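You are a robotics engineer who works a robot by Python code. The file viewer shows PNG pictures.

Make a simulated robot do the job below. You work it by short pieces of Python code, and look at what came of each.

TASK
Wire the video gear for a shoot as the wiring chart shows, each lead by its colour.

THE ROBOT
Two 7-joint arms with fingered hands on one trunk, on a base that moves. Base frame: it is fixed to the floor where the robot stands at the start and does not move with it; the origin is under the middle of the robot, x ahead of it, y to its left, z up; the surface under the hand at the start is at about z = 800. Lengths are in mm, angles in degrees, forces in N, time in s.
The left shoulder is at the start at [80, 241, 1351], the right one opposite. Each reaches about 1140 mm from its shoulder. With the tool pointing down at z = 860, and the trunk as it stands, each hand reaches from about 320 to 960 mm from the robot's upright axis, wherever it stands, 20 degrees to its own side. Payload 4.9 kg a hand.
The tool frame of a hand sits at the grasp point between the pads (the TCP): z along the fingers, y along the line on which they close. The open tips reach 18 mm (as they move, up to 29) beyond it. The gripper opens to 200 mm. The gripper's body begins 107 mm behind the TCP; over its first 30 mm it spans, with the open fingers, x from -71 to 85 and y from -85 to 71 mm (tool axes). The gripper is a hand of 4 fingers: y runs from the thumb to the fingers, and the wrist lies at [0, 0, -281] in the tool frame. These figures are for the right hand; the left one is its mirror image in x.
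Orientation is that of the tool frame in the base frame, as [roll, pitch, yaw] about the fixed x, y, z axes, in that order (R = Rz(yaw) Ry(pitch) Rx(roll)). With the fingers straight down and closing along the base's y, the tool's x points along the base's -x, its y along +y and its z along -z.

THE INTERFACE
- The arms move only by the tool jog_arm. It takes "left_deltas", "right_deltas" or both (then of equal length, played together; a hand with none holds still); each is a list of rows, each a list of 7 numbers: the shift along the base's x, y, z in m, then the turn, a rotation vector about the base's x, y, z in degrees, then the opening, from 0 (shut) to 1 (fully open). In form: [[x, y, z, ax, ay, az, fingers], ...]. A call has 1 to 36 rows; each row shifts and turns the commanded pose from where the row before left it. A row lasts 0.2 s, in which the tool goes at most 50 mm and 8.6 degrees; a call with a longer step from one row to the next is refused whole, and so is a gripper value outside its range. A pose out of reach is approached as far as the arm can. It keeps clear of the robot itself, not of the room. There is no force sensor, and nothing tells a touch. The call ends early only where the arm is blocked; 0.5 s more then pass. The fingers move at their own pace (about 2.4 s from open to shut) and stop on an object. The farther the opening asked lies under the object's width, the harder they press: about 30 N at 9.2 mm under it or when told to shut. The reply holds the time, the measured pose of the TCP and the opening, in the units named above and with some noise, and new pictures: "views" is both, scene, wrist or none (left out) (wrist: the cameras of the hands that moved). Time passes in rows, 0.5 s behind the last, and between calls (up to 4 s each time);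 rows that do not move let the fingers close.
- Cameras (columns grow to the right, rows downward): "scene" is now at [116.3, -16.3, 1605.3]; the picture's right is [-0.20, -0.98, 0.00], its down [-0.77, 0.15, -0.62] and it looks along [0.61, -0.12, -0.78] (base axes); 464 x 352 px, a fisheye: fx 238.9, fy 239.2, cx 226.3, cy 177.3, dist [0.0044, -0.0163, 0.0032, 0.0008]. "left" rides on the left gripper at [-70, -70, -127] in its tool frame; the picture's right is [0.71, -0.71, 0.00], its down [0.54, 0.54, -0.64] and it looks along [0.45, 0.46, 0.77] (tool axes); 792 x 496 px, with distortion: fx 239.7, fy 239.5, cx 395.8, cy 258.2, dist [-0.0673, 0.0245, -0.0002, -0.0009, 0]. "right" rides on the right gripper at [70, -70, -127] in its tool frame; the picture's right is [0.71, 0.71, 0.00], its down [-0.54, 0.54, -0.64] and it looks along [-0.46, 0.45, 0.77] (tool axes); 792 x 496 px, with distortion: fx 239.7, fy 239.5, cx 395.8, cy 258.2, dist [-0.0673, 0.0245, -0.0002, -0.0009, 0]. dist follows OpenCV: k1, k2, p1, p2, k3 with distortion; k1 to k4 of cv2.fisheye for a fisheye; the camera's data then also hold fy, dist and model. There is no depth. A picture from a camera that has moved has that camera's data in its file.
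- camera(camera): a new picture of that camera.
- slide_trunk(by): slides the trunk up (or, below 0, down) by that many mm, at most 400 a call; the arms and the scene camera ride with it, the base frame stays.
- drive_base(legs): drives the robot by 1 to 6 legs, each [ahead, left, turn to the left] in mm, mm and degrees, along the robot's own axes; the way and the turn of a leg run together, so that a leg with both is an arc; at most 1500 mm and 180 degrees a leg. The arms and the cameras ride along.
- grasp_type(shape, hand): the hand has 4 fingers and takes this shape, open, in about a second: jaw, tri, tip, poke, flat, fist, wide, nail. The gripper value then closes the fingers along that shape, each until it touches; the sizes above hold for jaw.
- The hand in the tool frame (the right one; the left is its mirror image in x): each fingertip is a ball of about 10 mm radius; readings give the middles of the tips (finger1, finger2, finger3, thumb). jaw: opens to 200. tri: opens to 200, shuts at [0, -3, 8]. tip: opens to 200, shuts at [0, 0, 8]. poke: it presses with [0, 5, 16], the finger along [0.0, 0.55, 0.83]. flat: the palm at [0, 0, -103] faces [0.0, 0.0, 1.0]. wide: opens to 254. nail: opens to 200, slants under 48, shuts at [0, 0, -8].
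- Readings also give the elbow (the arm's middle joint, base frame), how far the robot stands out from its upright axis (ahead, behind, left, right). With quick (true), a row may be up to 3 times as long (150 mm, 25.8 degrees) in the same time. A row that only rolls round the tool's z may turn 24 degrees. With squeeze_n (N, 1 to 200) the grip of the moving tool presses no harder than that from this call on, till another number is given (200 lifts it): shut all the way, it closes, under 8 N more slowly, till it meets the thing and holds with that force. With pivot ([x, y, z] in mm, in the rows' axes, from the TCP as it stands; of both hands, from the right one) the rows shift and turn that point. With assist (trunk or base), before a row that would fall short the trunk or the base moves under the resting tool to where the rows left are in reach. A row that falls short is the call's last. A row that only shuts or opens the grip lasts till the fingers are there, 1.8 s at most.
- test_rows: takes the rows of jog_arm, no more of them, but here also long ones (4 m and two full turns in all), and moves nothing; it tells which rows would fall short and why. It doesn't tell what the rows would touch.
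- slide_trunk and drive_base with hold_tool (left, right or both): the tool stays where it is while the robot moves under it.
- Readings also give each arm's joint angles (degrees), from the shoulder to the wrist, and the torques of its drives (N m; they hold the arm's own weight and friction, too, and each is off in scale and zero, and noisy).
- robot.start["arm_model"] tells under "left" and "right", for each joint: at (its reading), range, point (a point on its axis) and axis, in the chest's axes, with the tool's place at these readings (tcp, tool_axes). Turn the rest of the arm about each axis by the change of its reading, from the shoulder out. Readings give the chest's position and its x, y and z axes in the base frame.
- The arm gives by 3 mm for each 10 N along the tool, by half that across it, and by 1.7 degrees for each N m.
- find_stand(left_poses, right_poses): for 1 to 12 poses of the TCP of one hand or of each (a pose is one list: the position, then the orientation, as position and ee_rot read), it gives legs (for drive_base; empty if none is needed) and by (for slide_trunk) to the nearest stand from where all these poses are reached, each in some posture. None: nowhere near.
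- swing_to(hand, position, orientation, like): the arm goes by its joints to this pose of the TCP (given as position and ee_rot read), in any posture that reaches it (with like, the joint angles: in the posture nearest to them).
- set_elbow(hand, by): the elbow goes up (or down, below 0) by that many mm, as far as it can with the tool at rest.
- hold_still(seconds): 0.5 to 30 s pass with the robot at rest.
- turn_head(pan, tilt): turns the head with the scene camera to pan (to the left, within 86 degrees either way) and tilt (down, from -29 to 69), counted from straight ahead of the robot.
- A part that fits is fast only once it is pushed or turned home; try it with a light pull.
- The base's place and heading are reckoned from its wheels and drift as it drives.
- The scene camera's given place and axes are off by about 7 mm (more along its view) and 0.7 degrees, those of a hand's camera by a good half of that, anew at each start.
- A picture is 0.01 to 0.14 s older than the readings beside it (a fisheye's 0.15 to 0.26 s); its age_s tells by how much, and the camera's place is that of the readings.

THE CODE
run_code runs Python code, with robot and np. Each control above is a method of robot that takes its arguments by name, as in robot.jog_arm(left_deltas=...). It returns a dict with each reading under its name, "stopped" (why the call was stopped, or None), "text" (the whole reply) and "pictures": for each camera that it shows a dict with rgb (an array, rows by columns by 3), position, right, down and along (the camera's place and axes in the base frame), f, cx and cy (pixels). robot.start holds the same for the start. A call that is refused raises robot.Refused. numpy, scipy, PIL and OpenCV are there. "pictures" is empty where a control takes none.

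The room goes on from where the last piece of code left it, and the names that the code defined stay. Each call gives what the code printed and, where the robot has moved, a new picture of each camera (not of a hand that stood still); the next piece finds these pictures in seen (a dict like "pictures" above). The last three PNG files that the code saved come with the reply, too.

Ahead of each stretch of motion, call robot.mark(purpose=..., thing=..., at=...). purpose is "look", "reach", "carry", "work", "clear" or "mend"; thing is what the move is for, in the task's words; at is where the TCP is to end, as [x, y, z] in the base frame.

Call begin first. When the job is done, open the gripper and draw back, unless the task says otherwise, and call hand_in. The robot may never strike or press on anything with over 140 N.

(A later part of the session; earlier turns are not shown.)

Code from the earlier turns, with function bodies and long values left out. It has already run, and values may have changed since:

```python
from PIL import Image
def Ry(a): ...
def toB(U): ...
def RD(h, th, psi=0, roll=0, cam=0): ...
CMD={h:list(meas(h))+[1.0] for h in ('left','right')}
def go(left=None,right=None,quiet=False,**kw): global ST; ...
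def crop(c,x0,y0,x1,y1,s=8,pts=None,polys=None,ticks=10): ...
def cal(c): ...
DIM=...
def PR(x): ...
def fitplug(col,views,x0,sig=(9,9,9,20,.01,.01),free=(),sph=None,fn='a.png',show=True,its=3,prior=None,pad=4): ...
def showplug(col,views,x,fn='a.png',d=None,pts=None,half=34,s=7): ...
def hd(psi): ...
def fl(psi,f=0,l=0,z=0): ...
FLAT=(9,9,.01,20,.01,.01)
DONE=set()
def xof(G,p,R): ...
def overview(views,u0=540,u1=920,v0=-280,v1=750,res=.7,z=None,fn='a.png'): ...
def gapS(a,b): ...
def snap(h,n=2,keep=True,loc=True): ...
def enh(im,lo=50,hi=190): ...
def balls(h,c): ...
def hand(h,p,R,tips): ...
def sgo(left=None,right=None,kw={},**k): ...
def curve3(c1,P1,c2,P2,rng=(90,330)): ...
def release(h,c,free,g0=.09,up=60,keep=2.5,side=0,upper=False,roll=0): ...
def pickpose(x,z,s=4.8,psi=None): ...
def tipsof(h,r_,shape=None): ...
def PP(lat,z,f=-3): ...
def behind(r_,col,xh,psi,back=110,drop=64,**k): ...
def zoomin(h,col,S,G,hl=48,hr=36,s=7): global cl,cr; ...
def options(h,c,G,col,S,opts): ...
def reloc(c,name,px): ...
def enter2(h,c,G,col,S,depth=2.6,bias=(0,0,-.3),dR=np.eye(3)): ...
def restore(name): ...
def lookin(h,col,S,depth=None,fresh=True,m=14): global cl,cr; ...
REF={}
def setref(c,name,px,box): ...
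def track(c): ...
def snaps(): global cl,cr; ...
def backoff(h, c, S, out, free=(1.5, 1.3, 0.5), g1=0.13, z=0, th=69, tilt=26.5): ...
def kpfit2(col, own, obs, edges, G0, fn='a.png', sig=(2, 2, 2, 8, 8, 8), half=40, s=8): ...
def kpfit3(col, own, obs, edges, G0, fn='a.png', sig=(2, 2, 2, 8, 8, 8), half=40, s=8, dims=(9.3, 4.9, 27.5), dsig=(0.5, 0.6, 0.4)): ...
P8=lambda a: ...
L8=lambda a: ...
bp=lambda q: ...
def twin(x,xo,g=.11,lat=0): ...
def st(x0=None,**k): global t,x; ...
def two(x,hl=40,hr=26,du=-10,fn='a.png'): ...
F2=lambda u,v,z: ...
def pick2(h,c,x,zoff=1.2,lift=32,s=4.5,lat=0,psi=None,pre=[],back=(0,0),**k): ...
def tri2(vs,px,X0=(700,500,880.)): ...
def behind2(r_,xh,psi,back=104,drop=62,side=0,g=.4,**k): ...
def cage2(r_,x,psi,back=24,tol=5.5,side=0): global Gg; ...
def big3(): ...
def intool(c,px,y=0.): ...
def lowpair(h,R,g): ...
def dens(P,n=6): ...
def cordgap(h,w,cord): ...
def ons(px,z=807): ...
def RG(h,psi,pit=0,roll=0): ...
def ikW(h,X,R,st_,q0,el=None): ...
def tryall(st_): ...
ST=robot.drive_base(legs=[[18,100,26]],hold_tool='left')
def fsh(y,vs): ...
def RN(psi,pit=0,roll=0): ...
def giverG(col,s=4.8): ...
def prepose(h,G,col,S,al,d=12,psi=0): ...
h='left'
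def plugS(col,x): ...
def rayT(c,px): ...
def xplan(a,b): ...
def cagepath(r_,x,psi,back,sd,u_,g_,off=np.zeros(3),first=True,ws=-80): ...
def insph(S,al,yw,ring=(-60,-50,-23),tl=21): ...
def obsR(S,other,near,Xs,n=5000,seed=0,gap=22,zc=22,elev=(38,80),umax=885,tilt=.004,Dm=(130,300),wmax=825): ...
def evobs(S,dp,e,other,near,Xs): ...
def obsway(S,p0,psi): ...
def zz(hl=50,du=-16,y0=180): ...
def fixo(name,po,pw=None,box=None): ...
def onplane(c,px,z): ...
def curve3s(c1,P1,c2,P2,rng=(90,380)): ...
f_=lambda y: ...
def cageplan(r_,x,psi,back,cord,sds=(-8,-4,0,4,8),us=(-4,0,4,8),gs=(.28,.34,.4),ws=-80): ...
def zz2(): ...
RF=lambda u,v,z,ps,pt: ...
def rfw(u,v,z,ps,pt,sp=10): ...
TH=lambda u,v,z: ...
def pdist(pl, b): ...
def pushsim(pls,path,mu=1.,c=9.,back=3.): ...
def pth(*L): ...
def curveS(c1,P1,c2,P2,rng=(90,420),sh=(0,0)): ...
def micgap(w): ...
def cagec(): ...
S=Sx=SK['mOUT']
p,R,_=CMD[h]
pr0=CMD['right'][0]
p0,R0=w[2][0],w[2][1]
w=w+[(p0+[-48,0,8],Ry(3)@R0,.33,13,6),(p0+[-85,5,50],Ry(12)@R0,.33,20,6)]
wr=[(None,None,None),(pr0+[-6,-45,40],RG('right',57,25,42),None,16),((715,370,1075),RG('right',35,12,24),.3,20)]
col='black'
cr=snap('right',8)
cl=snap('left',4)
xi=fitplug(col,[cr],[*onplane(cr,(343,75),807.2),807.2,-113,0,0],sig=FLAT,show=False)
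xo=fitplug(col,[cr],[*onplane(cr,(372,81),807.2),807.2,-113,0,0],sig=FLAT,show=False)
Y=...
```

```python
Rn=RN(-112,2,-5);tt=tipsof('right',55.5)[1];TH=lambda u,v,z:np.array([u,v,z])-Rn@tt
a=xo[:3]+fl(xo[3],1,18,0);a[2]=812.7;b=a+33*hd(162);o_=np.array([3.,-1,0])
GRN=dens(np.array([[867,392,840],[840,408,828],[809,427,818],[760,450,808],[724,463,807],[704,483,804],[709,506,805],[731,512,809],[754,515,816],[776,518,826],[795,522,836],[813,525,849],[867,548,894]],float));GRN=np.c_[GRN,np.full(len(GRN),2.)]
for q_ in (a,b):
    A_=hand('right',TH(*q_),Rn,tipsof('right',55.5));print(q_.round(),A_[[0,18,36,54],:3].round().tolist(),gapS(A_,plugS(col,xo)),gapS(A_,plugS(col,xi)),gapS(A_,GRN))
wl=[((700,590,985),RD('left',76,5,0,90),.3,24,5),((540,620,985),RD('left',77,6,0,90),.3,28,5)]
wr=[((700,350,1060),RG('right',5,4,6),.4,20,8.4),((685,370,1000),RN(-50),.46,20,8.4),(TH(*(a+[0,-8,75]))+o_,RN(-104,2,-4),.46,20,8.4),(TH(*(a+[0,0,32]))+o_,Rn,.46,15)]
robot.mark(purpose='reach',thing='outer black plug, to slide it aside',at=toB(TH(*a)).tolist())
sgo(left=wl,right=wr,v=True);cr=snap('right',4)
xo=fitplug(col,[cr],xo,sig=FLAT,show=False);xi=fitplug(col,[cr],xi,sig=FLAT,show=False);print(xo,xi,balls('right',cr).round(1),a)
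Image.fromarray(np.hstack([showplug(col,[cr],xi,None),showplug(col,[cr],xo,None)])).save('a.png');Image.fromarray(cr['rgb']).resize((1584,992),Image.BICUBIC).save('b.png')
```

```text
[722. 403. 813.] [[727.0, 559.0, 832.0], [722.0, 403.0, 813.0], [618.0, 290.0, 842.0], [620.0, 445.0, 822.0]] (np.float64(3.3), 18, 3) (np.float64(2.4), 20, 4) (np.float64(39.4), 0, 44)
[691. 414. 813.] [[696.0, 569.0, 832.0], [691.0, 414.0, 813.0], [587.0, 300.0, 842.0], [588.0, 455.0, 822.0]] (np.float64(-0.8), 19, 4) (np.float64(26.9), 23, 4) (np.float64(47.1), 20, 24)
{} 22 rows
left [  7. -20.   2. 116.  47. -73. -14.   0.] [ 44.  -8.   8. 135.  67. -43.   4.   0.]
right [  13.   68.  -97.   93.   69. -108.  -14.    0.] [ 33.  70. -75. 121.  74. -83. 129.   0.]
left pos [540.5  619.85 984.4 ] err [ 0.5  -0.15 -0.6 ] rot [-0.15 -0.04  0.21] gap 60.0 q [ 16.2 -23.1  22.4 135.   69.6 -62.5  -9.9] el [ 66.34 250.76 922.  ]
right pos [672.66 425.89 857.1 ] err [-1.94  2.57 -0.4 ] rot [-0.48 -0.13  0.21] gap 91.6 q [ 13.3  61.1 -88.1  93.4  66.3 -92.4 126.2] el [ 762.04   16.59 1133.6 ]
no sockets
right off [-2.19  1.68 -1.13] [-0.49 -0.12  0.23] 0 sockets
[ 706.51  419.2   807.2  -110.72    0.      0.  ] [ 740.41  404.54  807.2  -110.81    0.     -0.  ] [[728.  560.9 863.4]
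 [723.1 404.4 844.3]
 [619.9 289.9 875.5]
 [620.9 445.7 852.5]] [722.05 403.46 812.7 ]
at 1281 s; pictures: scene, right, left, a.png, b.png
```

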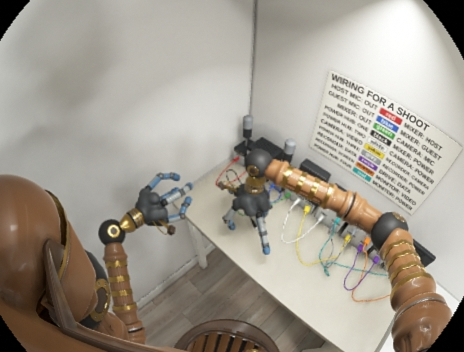

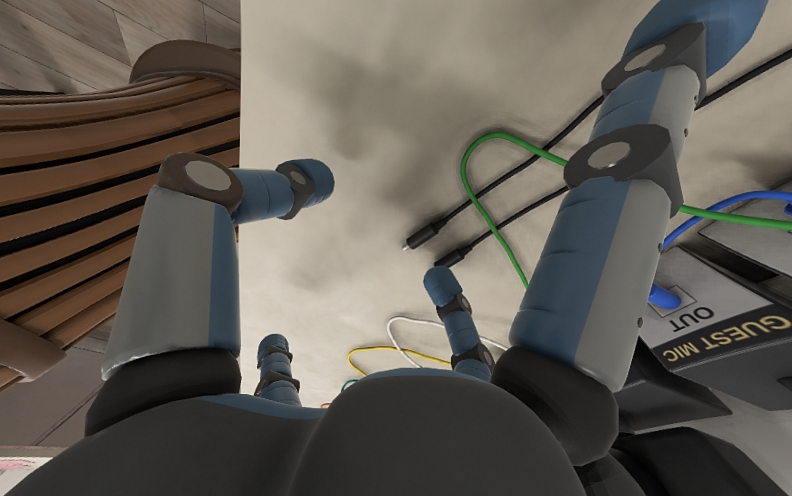

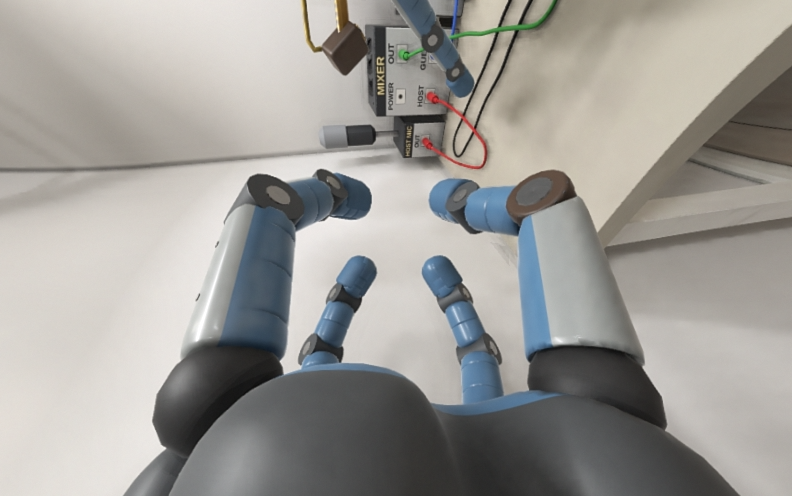

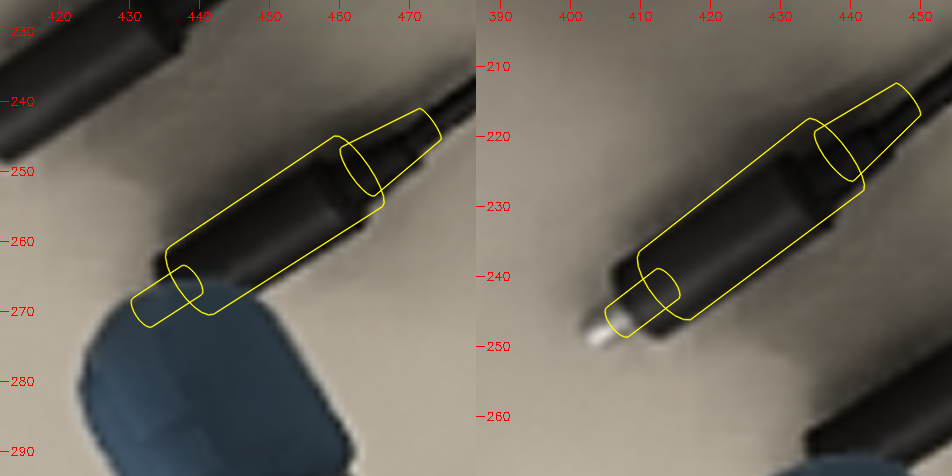

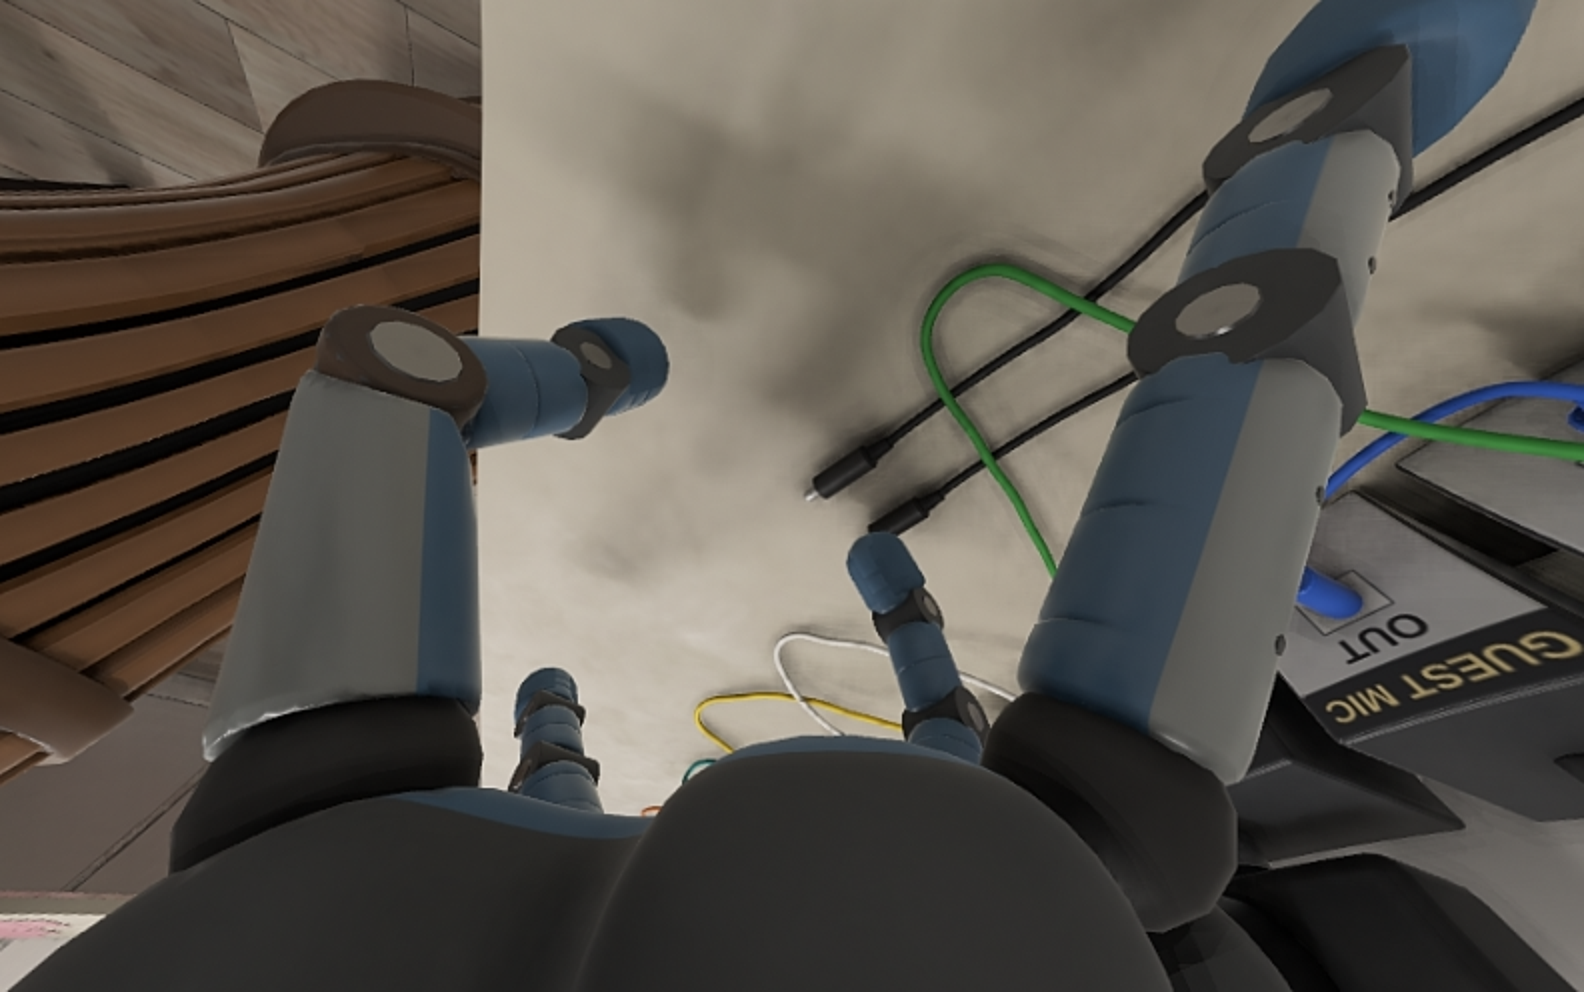

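```python
def kp2(c,fr,re):
    a_=onplane(c,fr,807.2);b_=onplane(c,re,807.2);print('length',np.linalg.norm(a_-b_).round(1));return np.r_[(a_+b_)/2,807.2,np.degrees(np.arctan2(*(a_-b_)[[1,0]])),0,0]
xo=kp2(cr,(409,243.8),(433.5,227.3));xi=kp2(cr,(437,267),(460.3,252.3));print(xo,xi)
oo=CMD['right'][0]-TH(*balls('right',cr)[1]);print(oo)
a=xo[:3]+fl(xo[3],-2,17.5,0);a[2]=812.5;b=a+35*hd(163)
w=[(TH(*(a+[0,0,9]))+oo,Rn,.46,12),(TH(*a)+oo,Rn,.46,4),(TH(*b)+oo,Rn,.46,5.5)]
robot.mark(purpose='work',thing='outer black plug, slid aside',at=toB(w[-1][0]).tolist())
sgo(right=w,table=-4);cr=snap('right',4);print(balls('right',cr).round(1))
Image.fromarray(cr['rgb']).resize((1584,992),Image.BICUBIC).save('b.png');Image.fromarray(enh(crop(cal(cr),380,210,520,330,8),0,170)).save('a.png')
```

```text
length 27.4
length 27.1
[ 704.7   414.12  807.2  -114.39    0.      0.  ] [ 739.84  401.73  807.2  -111.82    0.      0.  ]
[ 1.96 -1.96  0.36]
{'r:table': (1.2, 4, 18)} 12 rows
right pos [637.91 438.77 824.1 ] err [-1.59  0.93 -1.55] rot [-0.43 -0.26  0.22] gap 91.8 q [ 10.1  59.4 -90.1  92.2  64.3 -89.9 128.9] el [ 748.97   33.95 1119.  ]
no sockets
right off [-2.44  0.13 -2.26] [-0.44 -0.19  0.21] 0 sockets
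[[692.7 573.9 830.6]
 [688.1 415.9 810.9]
 [584.5 302.9 842.4]
 [585.6 458.7 819.5]]
at 1284 s; pictures: scene, right, b.png, a.png
```

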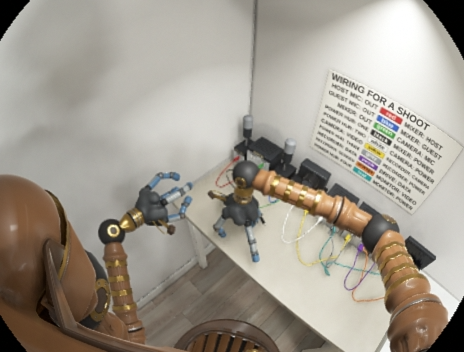

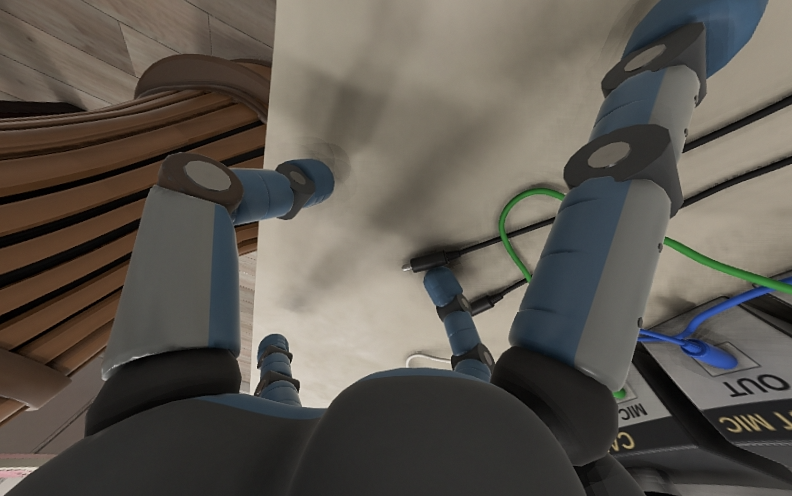

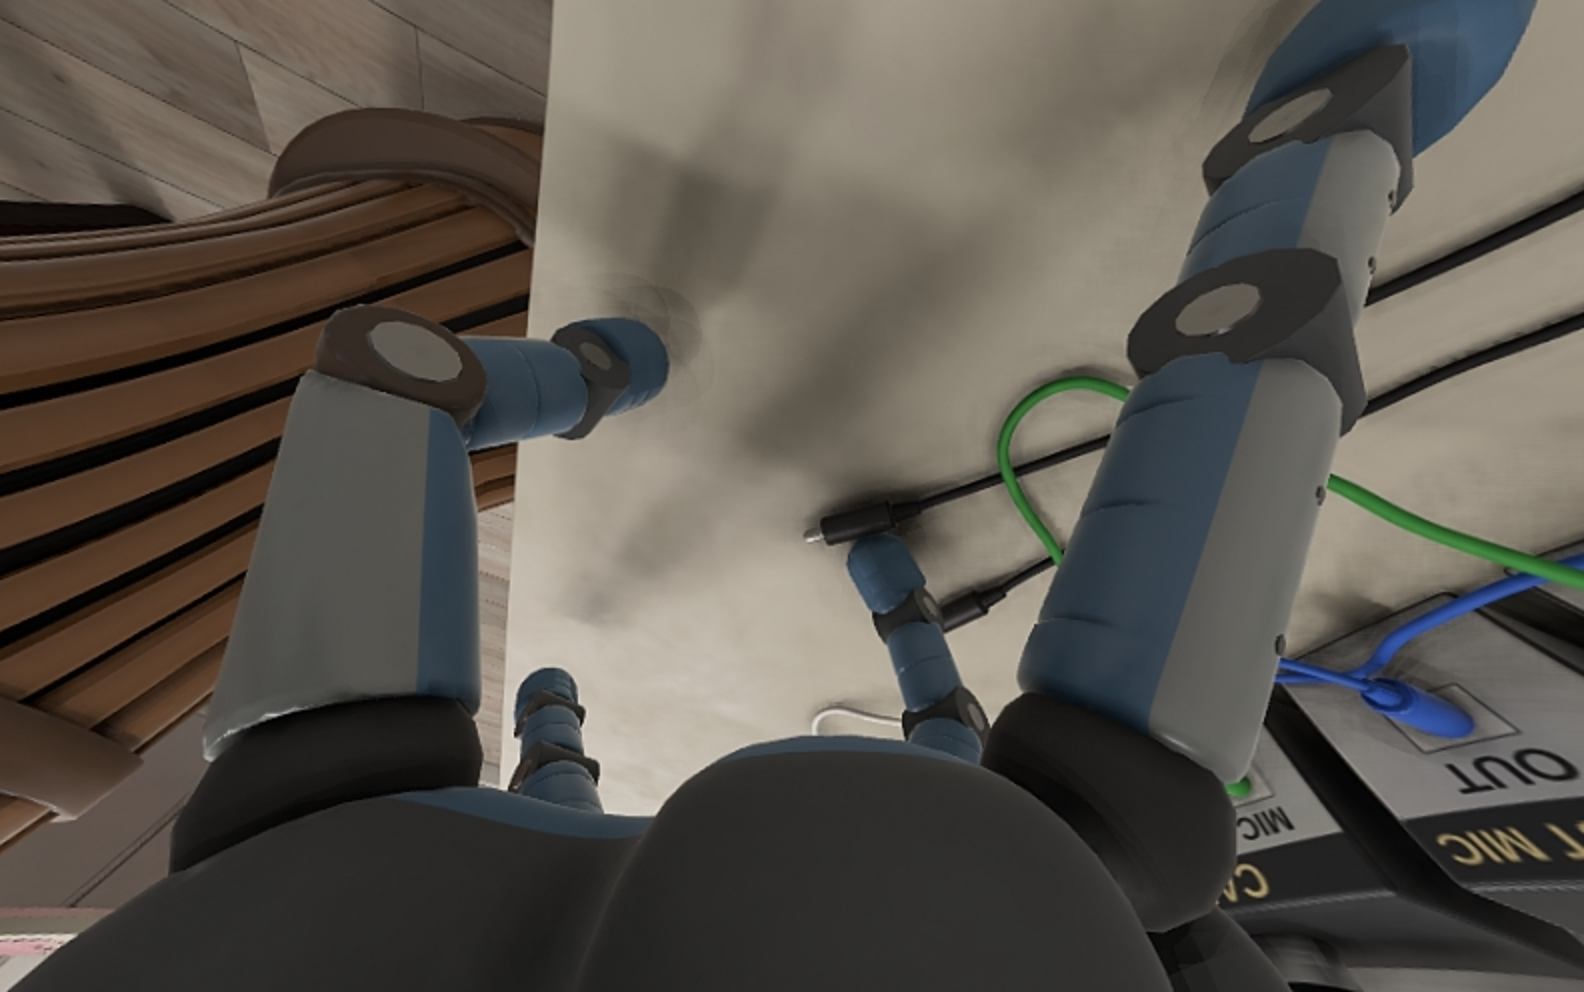

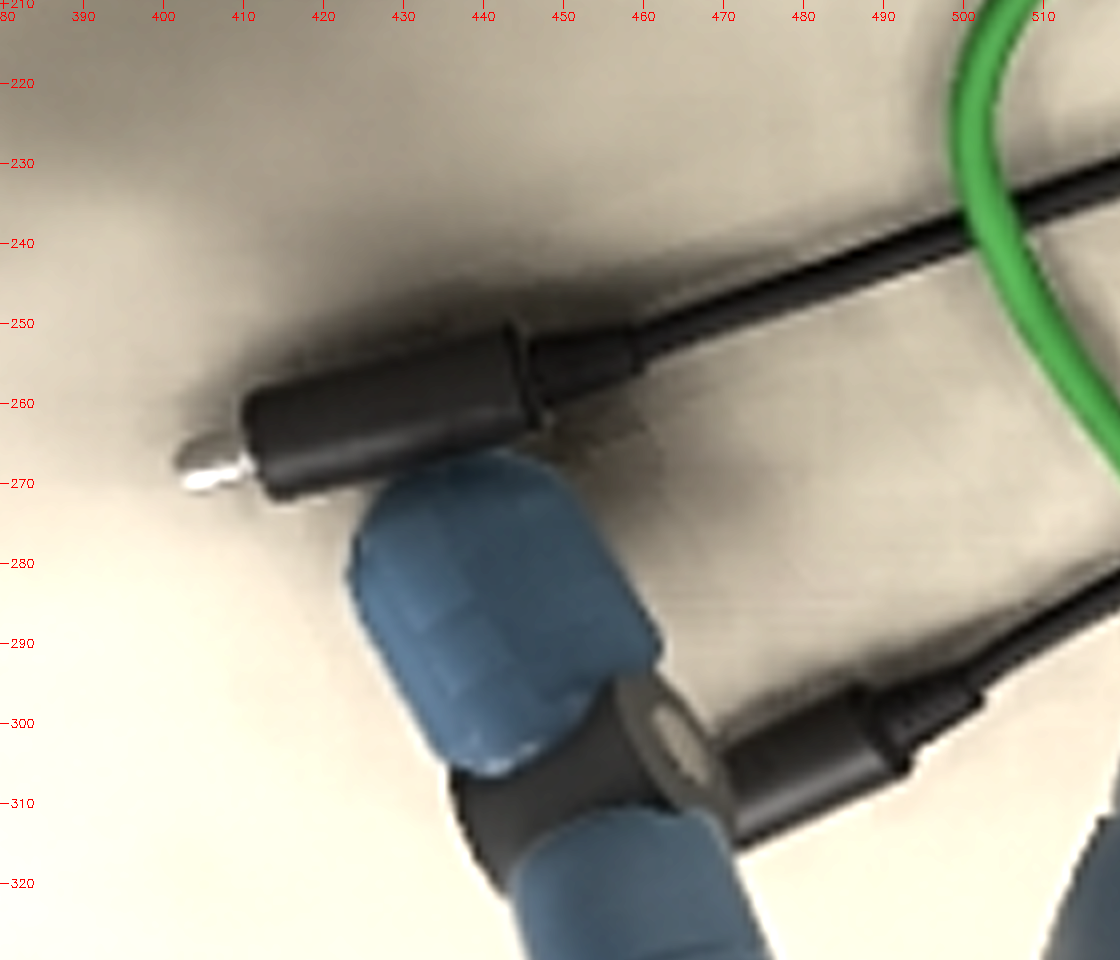

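```python
xo=kp2(cr,(412,265.3),(445.5,257.3));print(xo)
for ps in (-120,-117,-112,-105):
    pk,Rk=pickpose(xi,801.7,6.,ps);A_=hand('right',pk,Rk,tipsof('right',21));print(ps,gapS(A_,plugS(col,xo)),gapS(A_,GRN),A_[[0,18,36,54],:3].round().tolist())
ph,Rh=pickpose(xi,852,6.,-118);p0,R0,_=CMD['right']
robot.mark(purpose='reach',thing='inner black plug',at=toB(ph).tolist())
sgo(right=[(p0+[3,-1,22],R0,.46,9),(ph+[-45,20,14],RN(-115,1,-2),.3,16,8),(ph+[2.5,-1,1],Rh,.11,12,8)],v=True);cr=snap('right',6);cl=snap('left',4);print(balls('right',cr).round())
Image.fromarray(cr['rgb']).resize((1584,992),Image.BICUBIC).save('b.png');Image.fromarray(enh(crop(cal(cr),350,160,440,240,12,ticks=5),0,130)).save('a.png');Image.fromarray(enh(crop(cal(cl),370,0,570,130,6),0,230)).save('c.png')
```

```text
length 26.9
[ 675.71  427.87  807.2  -135.41    0.      0.  ]
-120 (np.float64(7.6), 61, 1) (np.float64(-1.6), 5, 62) [[809.0, 520.0, 813.0], [755.0, 384.0, 810.0], [664.0, 269.0, 813.0], [719.0, 405.0, 810.0]]
-117 (np.float64(8.1), 61, 2) (np.float64(-6.7), 5, 61) [[803.0, 524.0, 813.0], [756.0, 385.0, 810.0], [671.0, 265.0, 813.0], [718.0, 404.0, 810.0]]
-112 (np.float64(9.3), 61, 3) (np.float64(-11.5), 4, 58) [[791.0, 529.0, 813.0], [756.0, 387.0, 810.0], [683.0, 260.0, 813.0], [717.0, 402.0, 810.0]]
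-105 (np.float64(11.6), 61, 4) (np.float64(-2.2), 4, 54) [[774.0, 535.0, 813.0], [757.0, 389.0, 810.0], [699.0, 254.0, 813.0], [717.0, 400.0, 810.0]]
{'r:table': (8.5, 0, 18)} 12 rows
right [ 11.  59. -89.  92.  59. -96. 126.   0.] [ 19.  59. -85.  95.  64. -91. 128.   0.]
right pos [736.58 395.03 853.  ] err [-2.85  1.59  0.  ] rot [-0.4  0.1  0.2] gap 22.8 q [ 18.5  62.4 -90.2  94.3  62.6 -92.1 128.5] el [ 776.42  -18.15 1140.  ]
no sockets
right off [-3.63  0.56 -0.82] [-0.43  0.15  0.24] 0 sockets
left off [ 1.4  -0.58 -0.83] [-0.07  0.01  0.25] 1 sockets
[[803. 523. 863.]
 [751. 386. 863.]
 [668. 265. 865.]
 [718. 403. 863.]]
at 1287 s; pictures: scene, right, b.png, a.png, c.png
```

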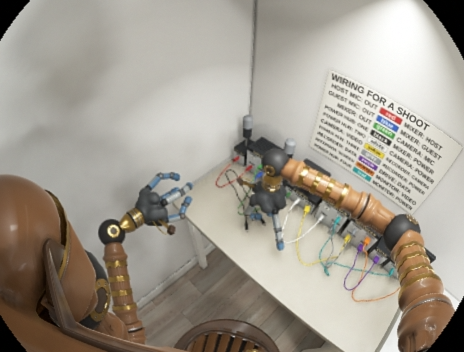

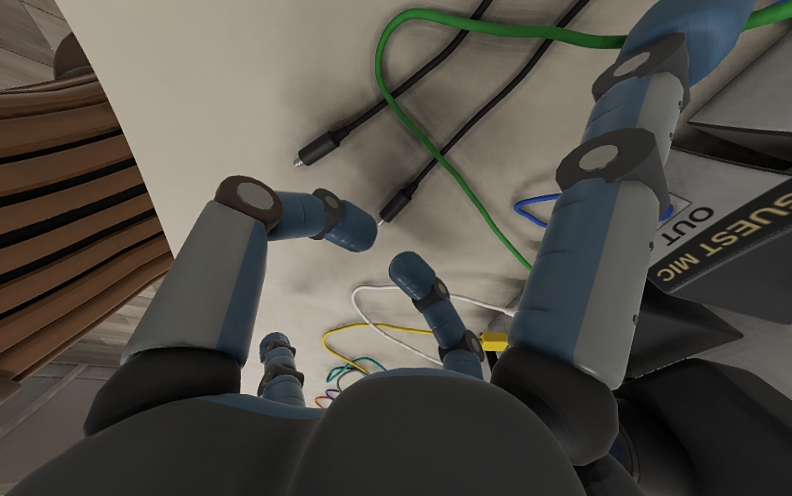

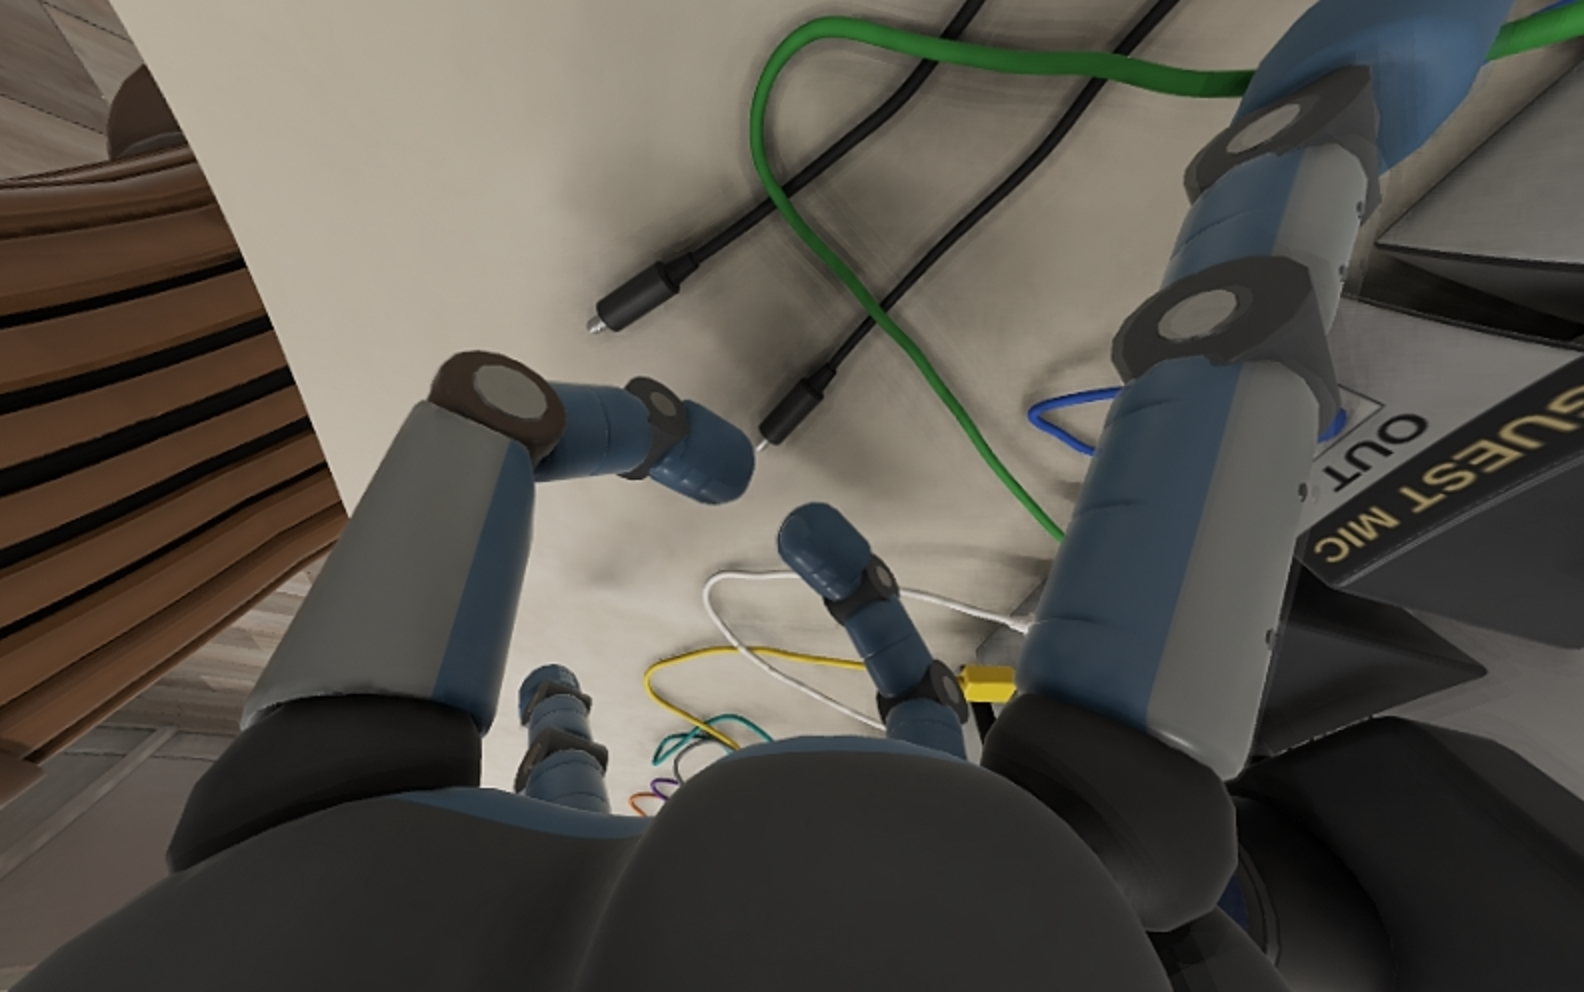

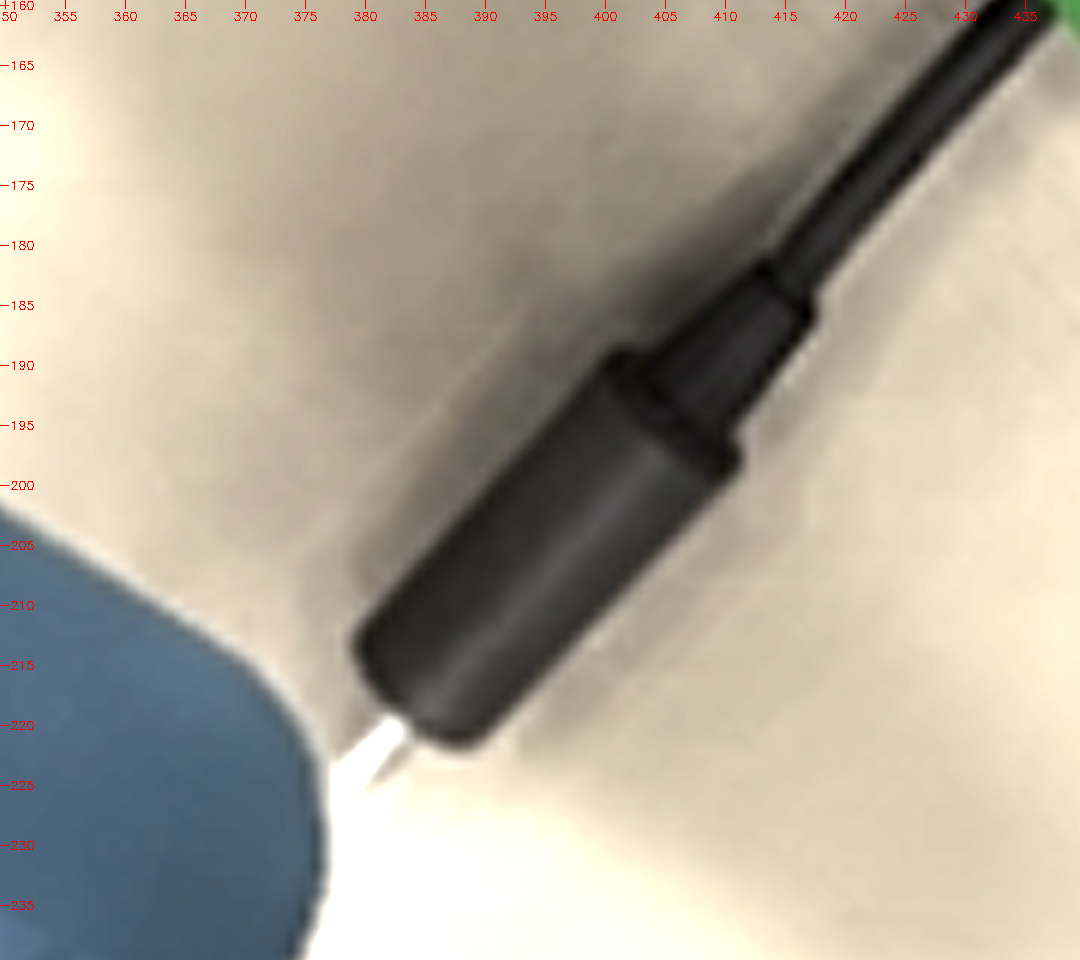

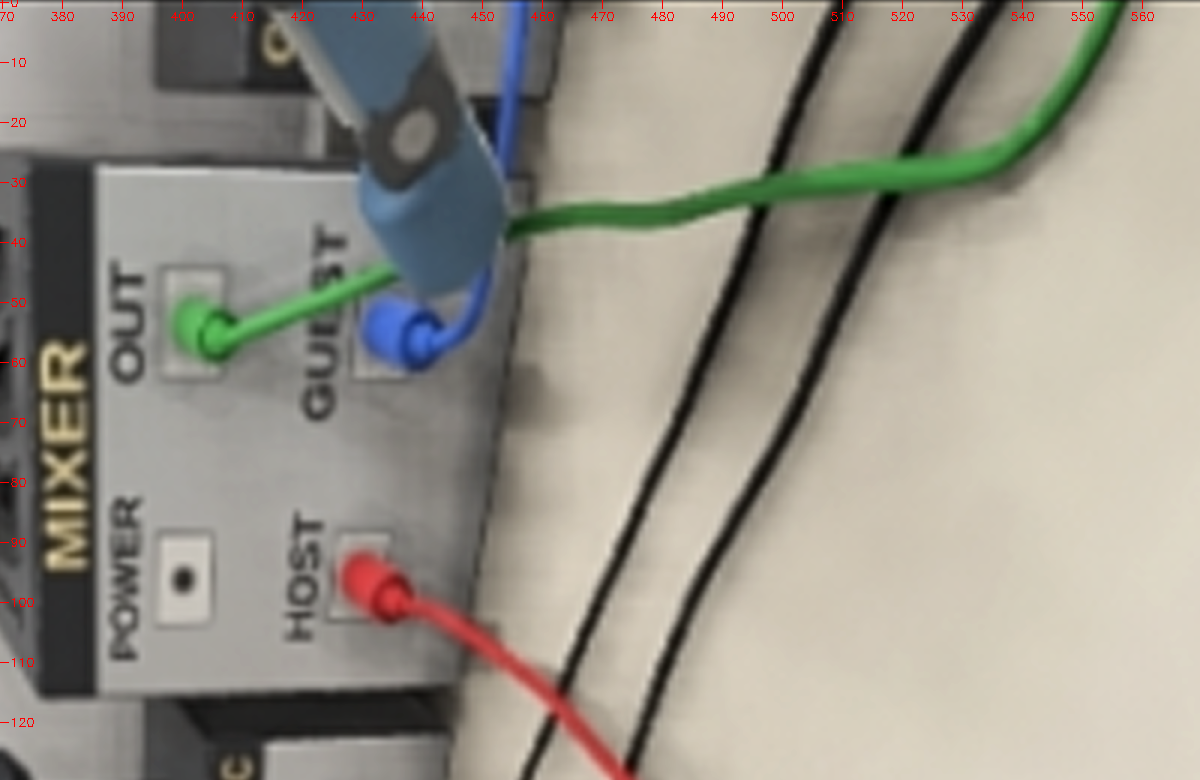

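```python
xi=kp2(cr,(384.6,216.7),(405.8,193.8));print(xi);showplug(col,[cr],xi,fn='c.png')
pk,Rk=pickpose(xi,801.7,6.,-118.5);pk=pk-cr['off']*[1,1,0]
pre=[(pk+[0,0,42],RN(-127),None,12,5),(pk+[0,0,20],RN(-126),None,12,5)]
gp=pick2('right',cr,xi,zoff=1.0,s=6.,psi=-118.5,lift=28,pre=pre,back=(-5,-12))
cr=snap('right',3);Gg=(np.array([6.5,0,-5.]),giverG(col)[1]);showplug(col,[cr],xof(Gg,*cr['tcp']),fn='a.png',half=45,s=8)
Image.fromarray(cr['rgb']).resize((1584,992),Image.BICUBIC).save('b.png')
```

```text
length 26.5
[ 740.36  401.3   807.2  -112.37    0.      0.  ]
{'r:table': (-2.9, 7, 18)} 8 rows
gap 8.5 [[127.4, -0.3, 2.5], [-0.2, 11.8, -8.2], [-122.2, 0.0, 3.3], [-0.3, -12.2, -9.0]]
no sockets
right off [-1.65  1.17 -0.85] [-0.6  -0.07 -0.  ] 0 sockets
at 1291 s; pictures: scene, right, c.png, a.png, b.png
```

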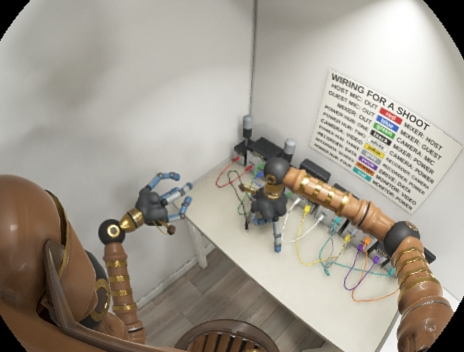

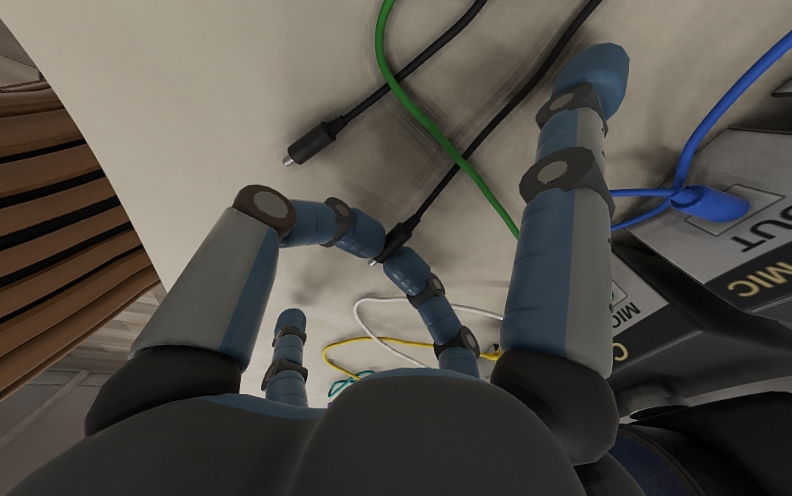

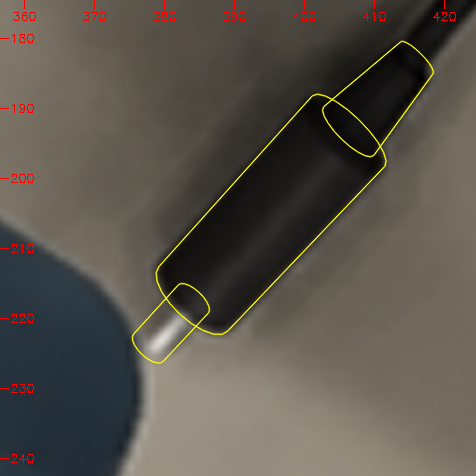

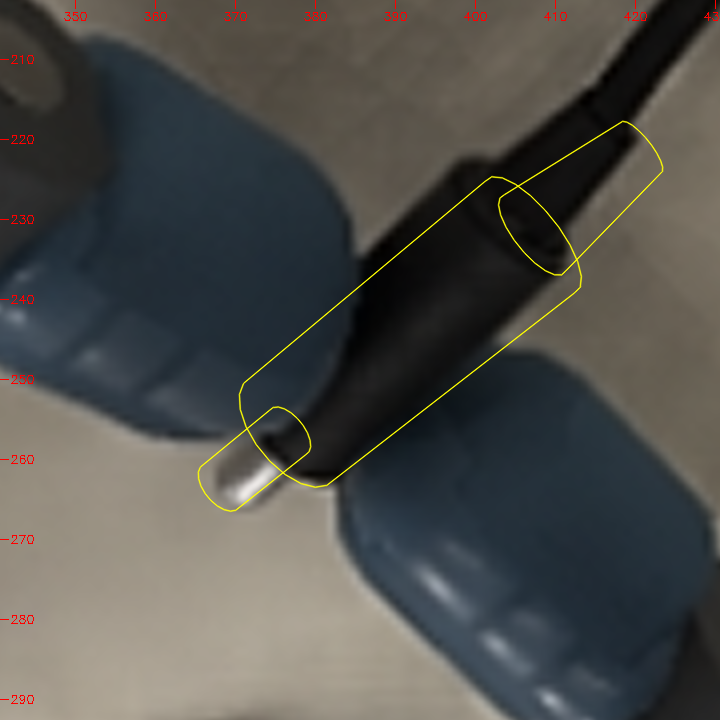

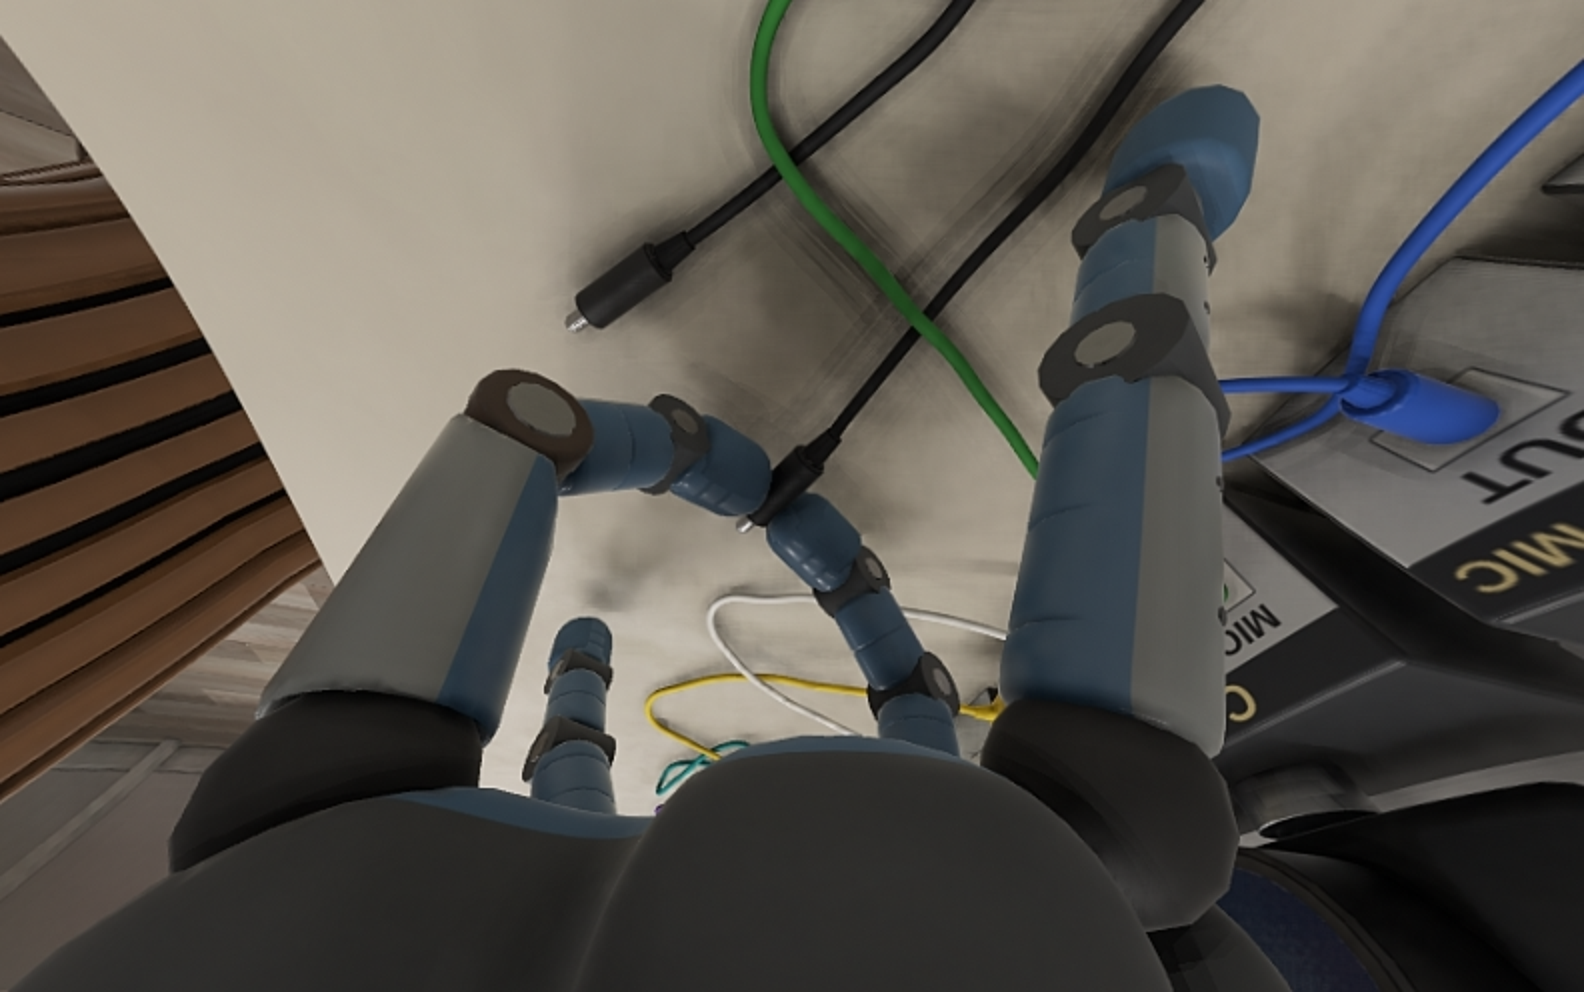

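```python
p0=CMD['right'][0]
wr=[(p0+[-8,-22,24],RN(-116,2),0,10,5),((706,280,872),RN(-110,5),0,16,6),((702,175,895),RN(-100,8),0,16,6)]
robot.mark(purpose='carry',thing='black lead, towards the power hub',at=toB(np.array([702,175,895.])).tolist())
sgo(right=wr,kw=dict(squeeze_n=8),v=True);cr=snap('right',3);cl=snap('left',3);print(ST['right_finger_gap'])
Image.fromarray(np.vstack([cr['rgb'],cl['rgb']])).resize((1188,1488),Image.BICUBIC).save('b.png');cs=snap('scene',8);Image.fromarray(enh(crop(cs,200,150,330,270,8),40,240)).save('c.png');showplug(col,[cr],xof(Gg,*cr['tcp']),fn='a.png',half=45,s=8);
```

```text
{'r:table': (20.2, 0, 36)} 17 rows
right [  21.   60.  -98.   96.   60. -107.  113.    0.] [ 45.  61. -91. 123.  64. -91. 128.   0.]
right pos [697.56 174.96 895.7 ] err [-4.44 -0.04  0.7 ] rot [-0.45 -0.22  0.14] gap 7.3 q [  42.2   70.2 -103.3  123.2   70.   -97.7  118.8] el [ 797.33 -186.28 1189.4 ]
no sockets
right off [-4.33 -1.04  0.05] [-0.39 -0.19  0.12] 0 sockets
left off [ 1.83 -1.05 -0.37] [-0.06  0.05  0.21] 1 sockets
7.3
at 1295 s; pictures: scene, right, b.png, c.png, a.png
```

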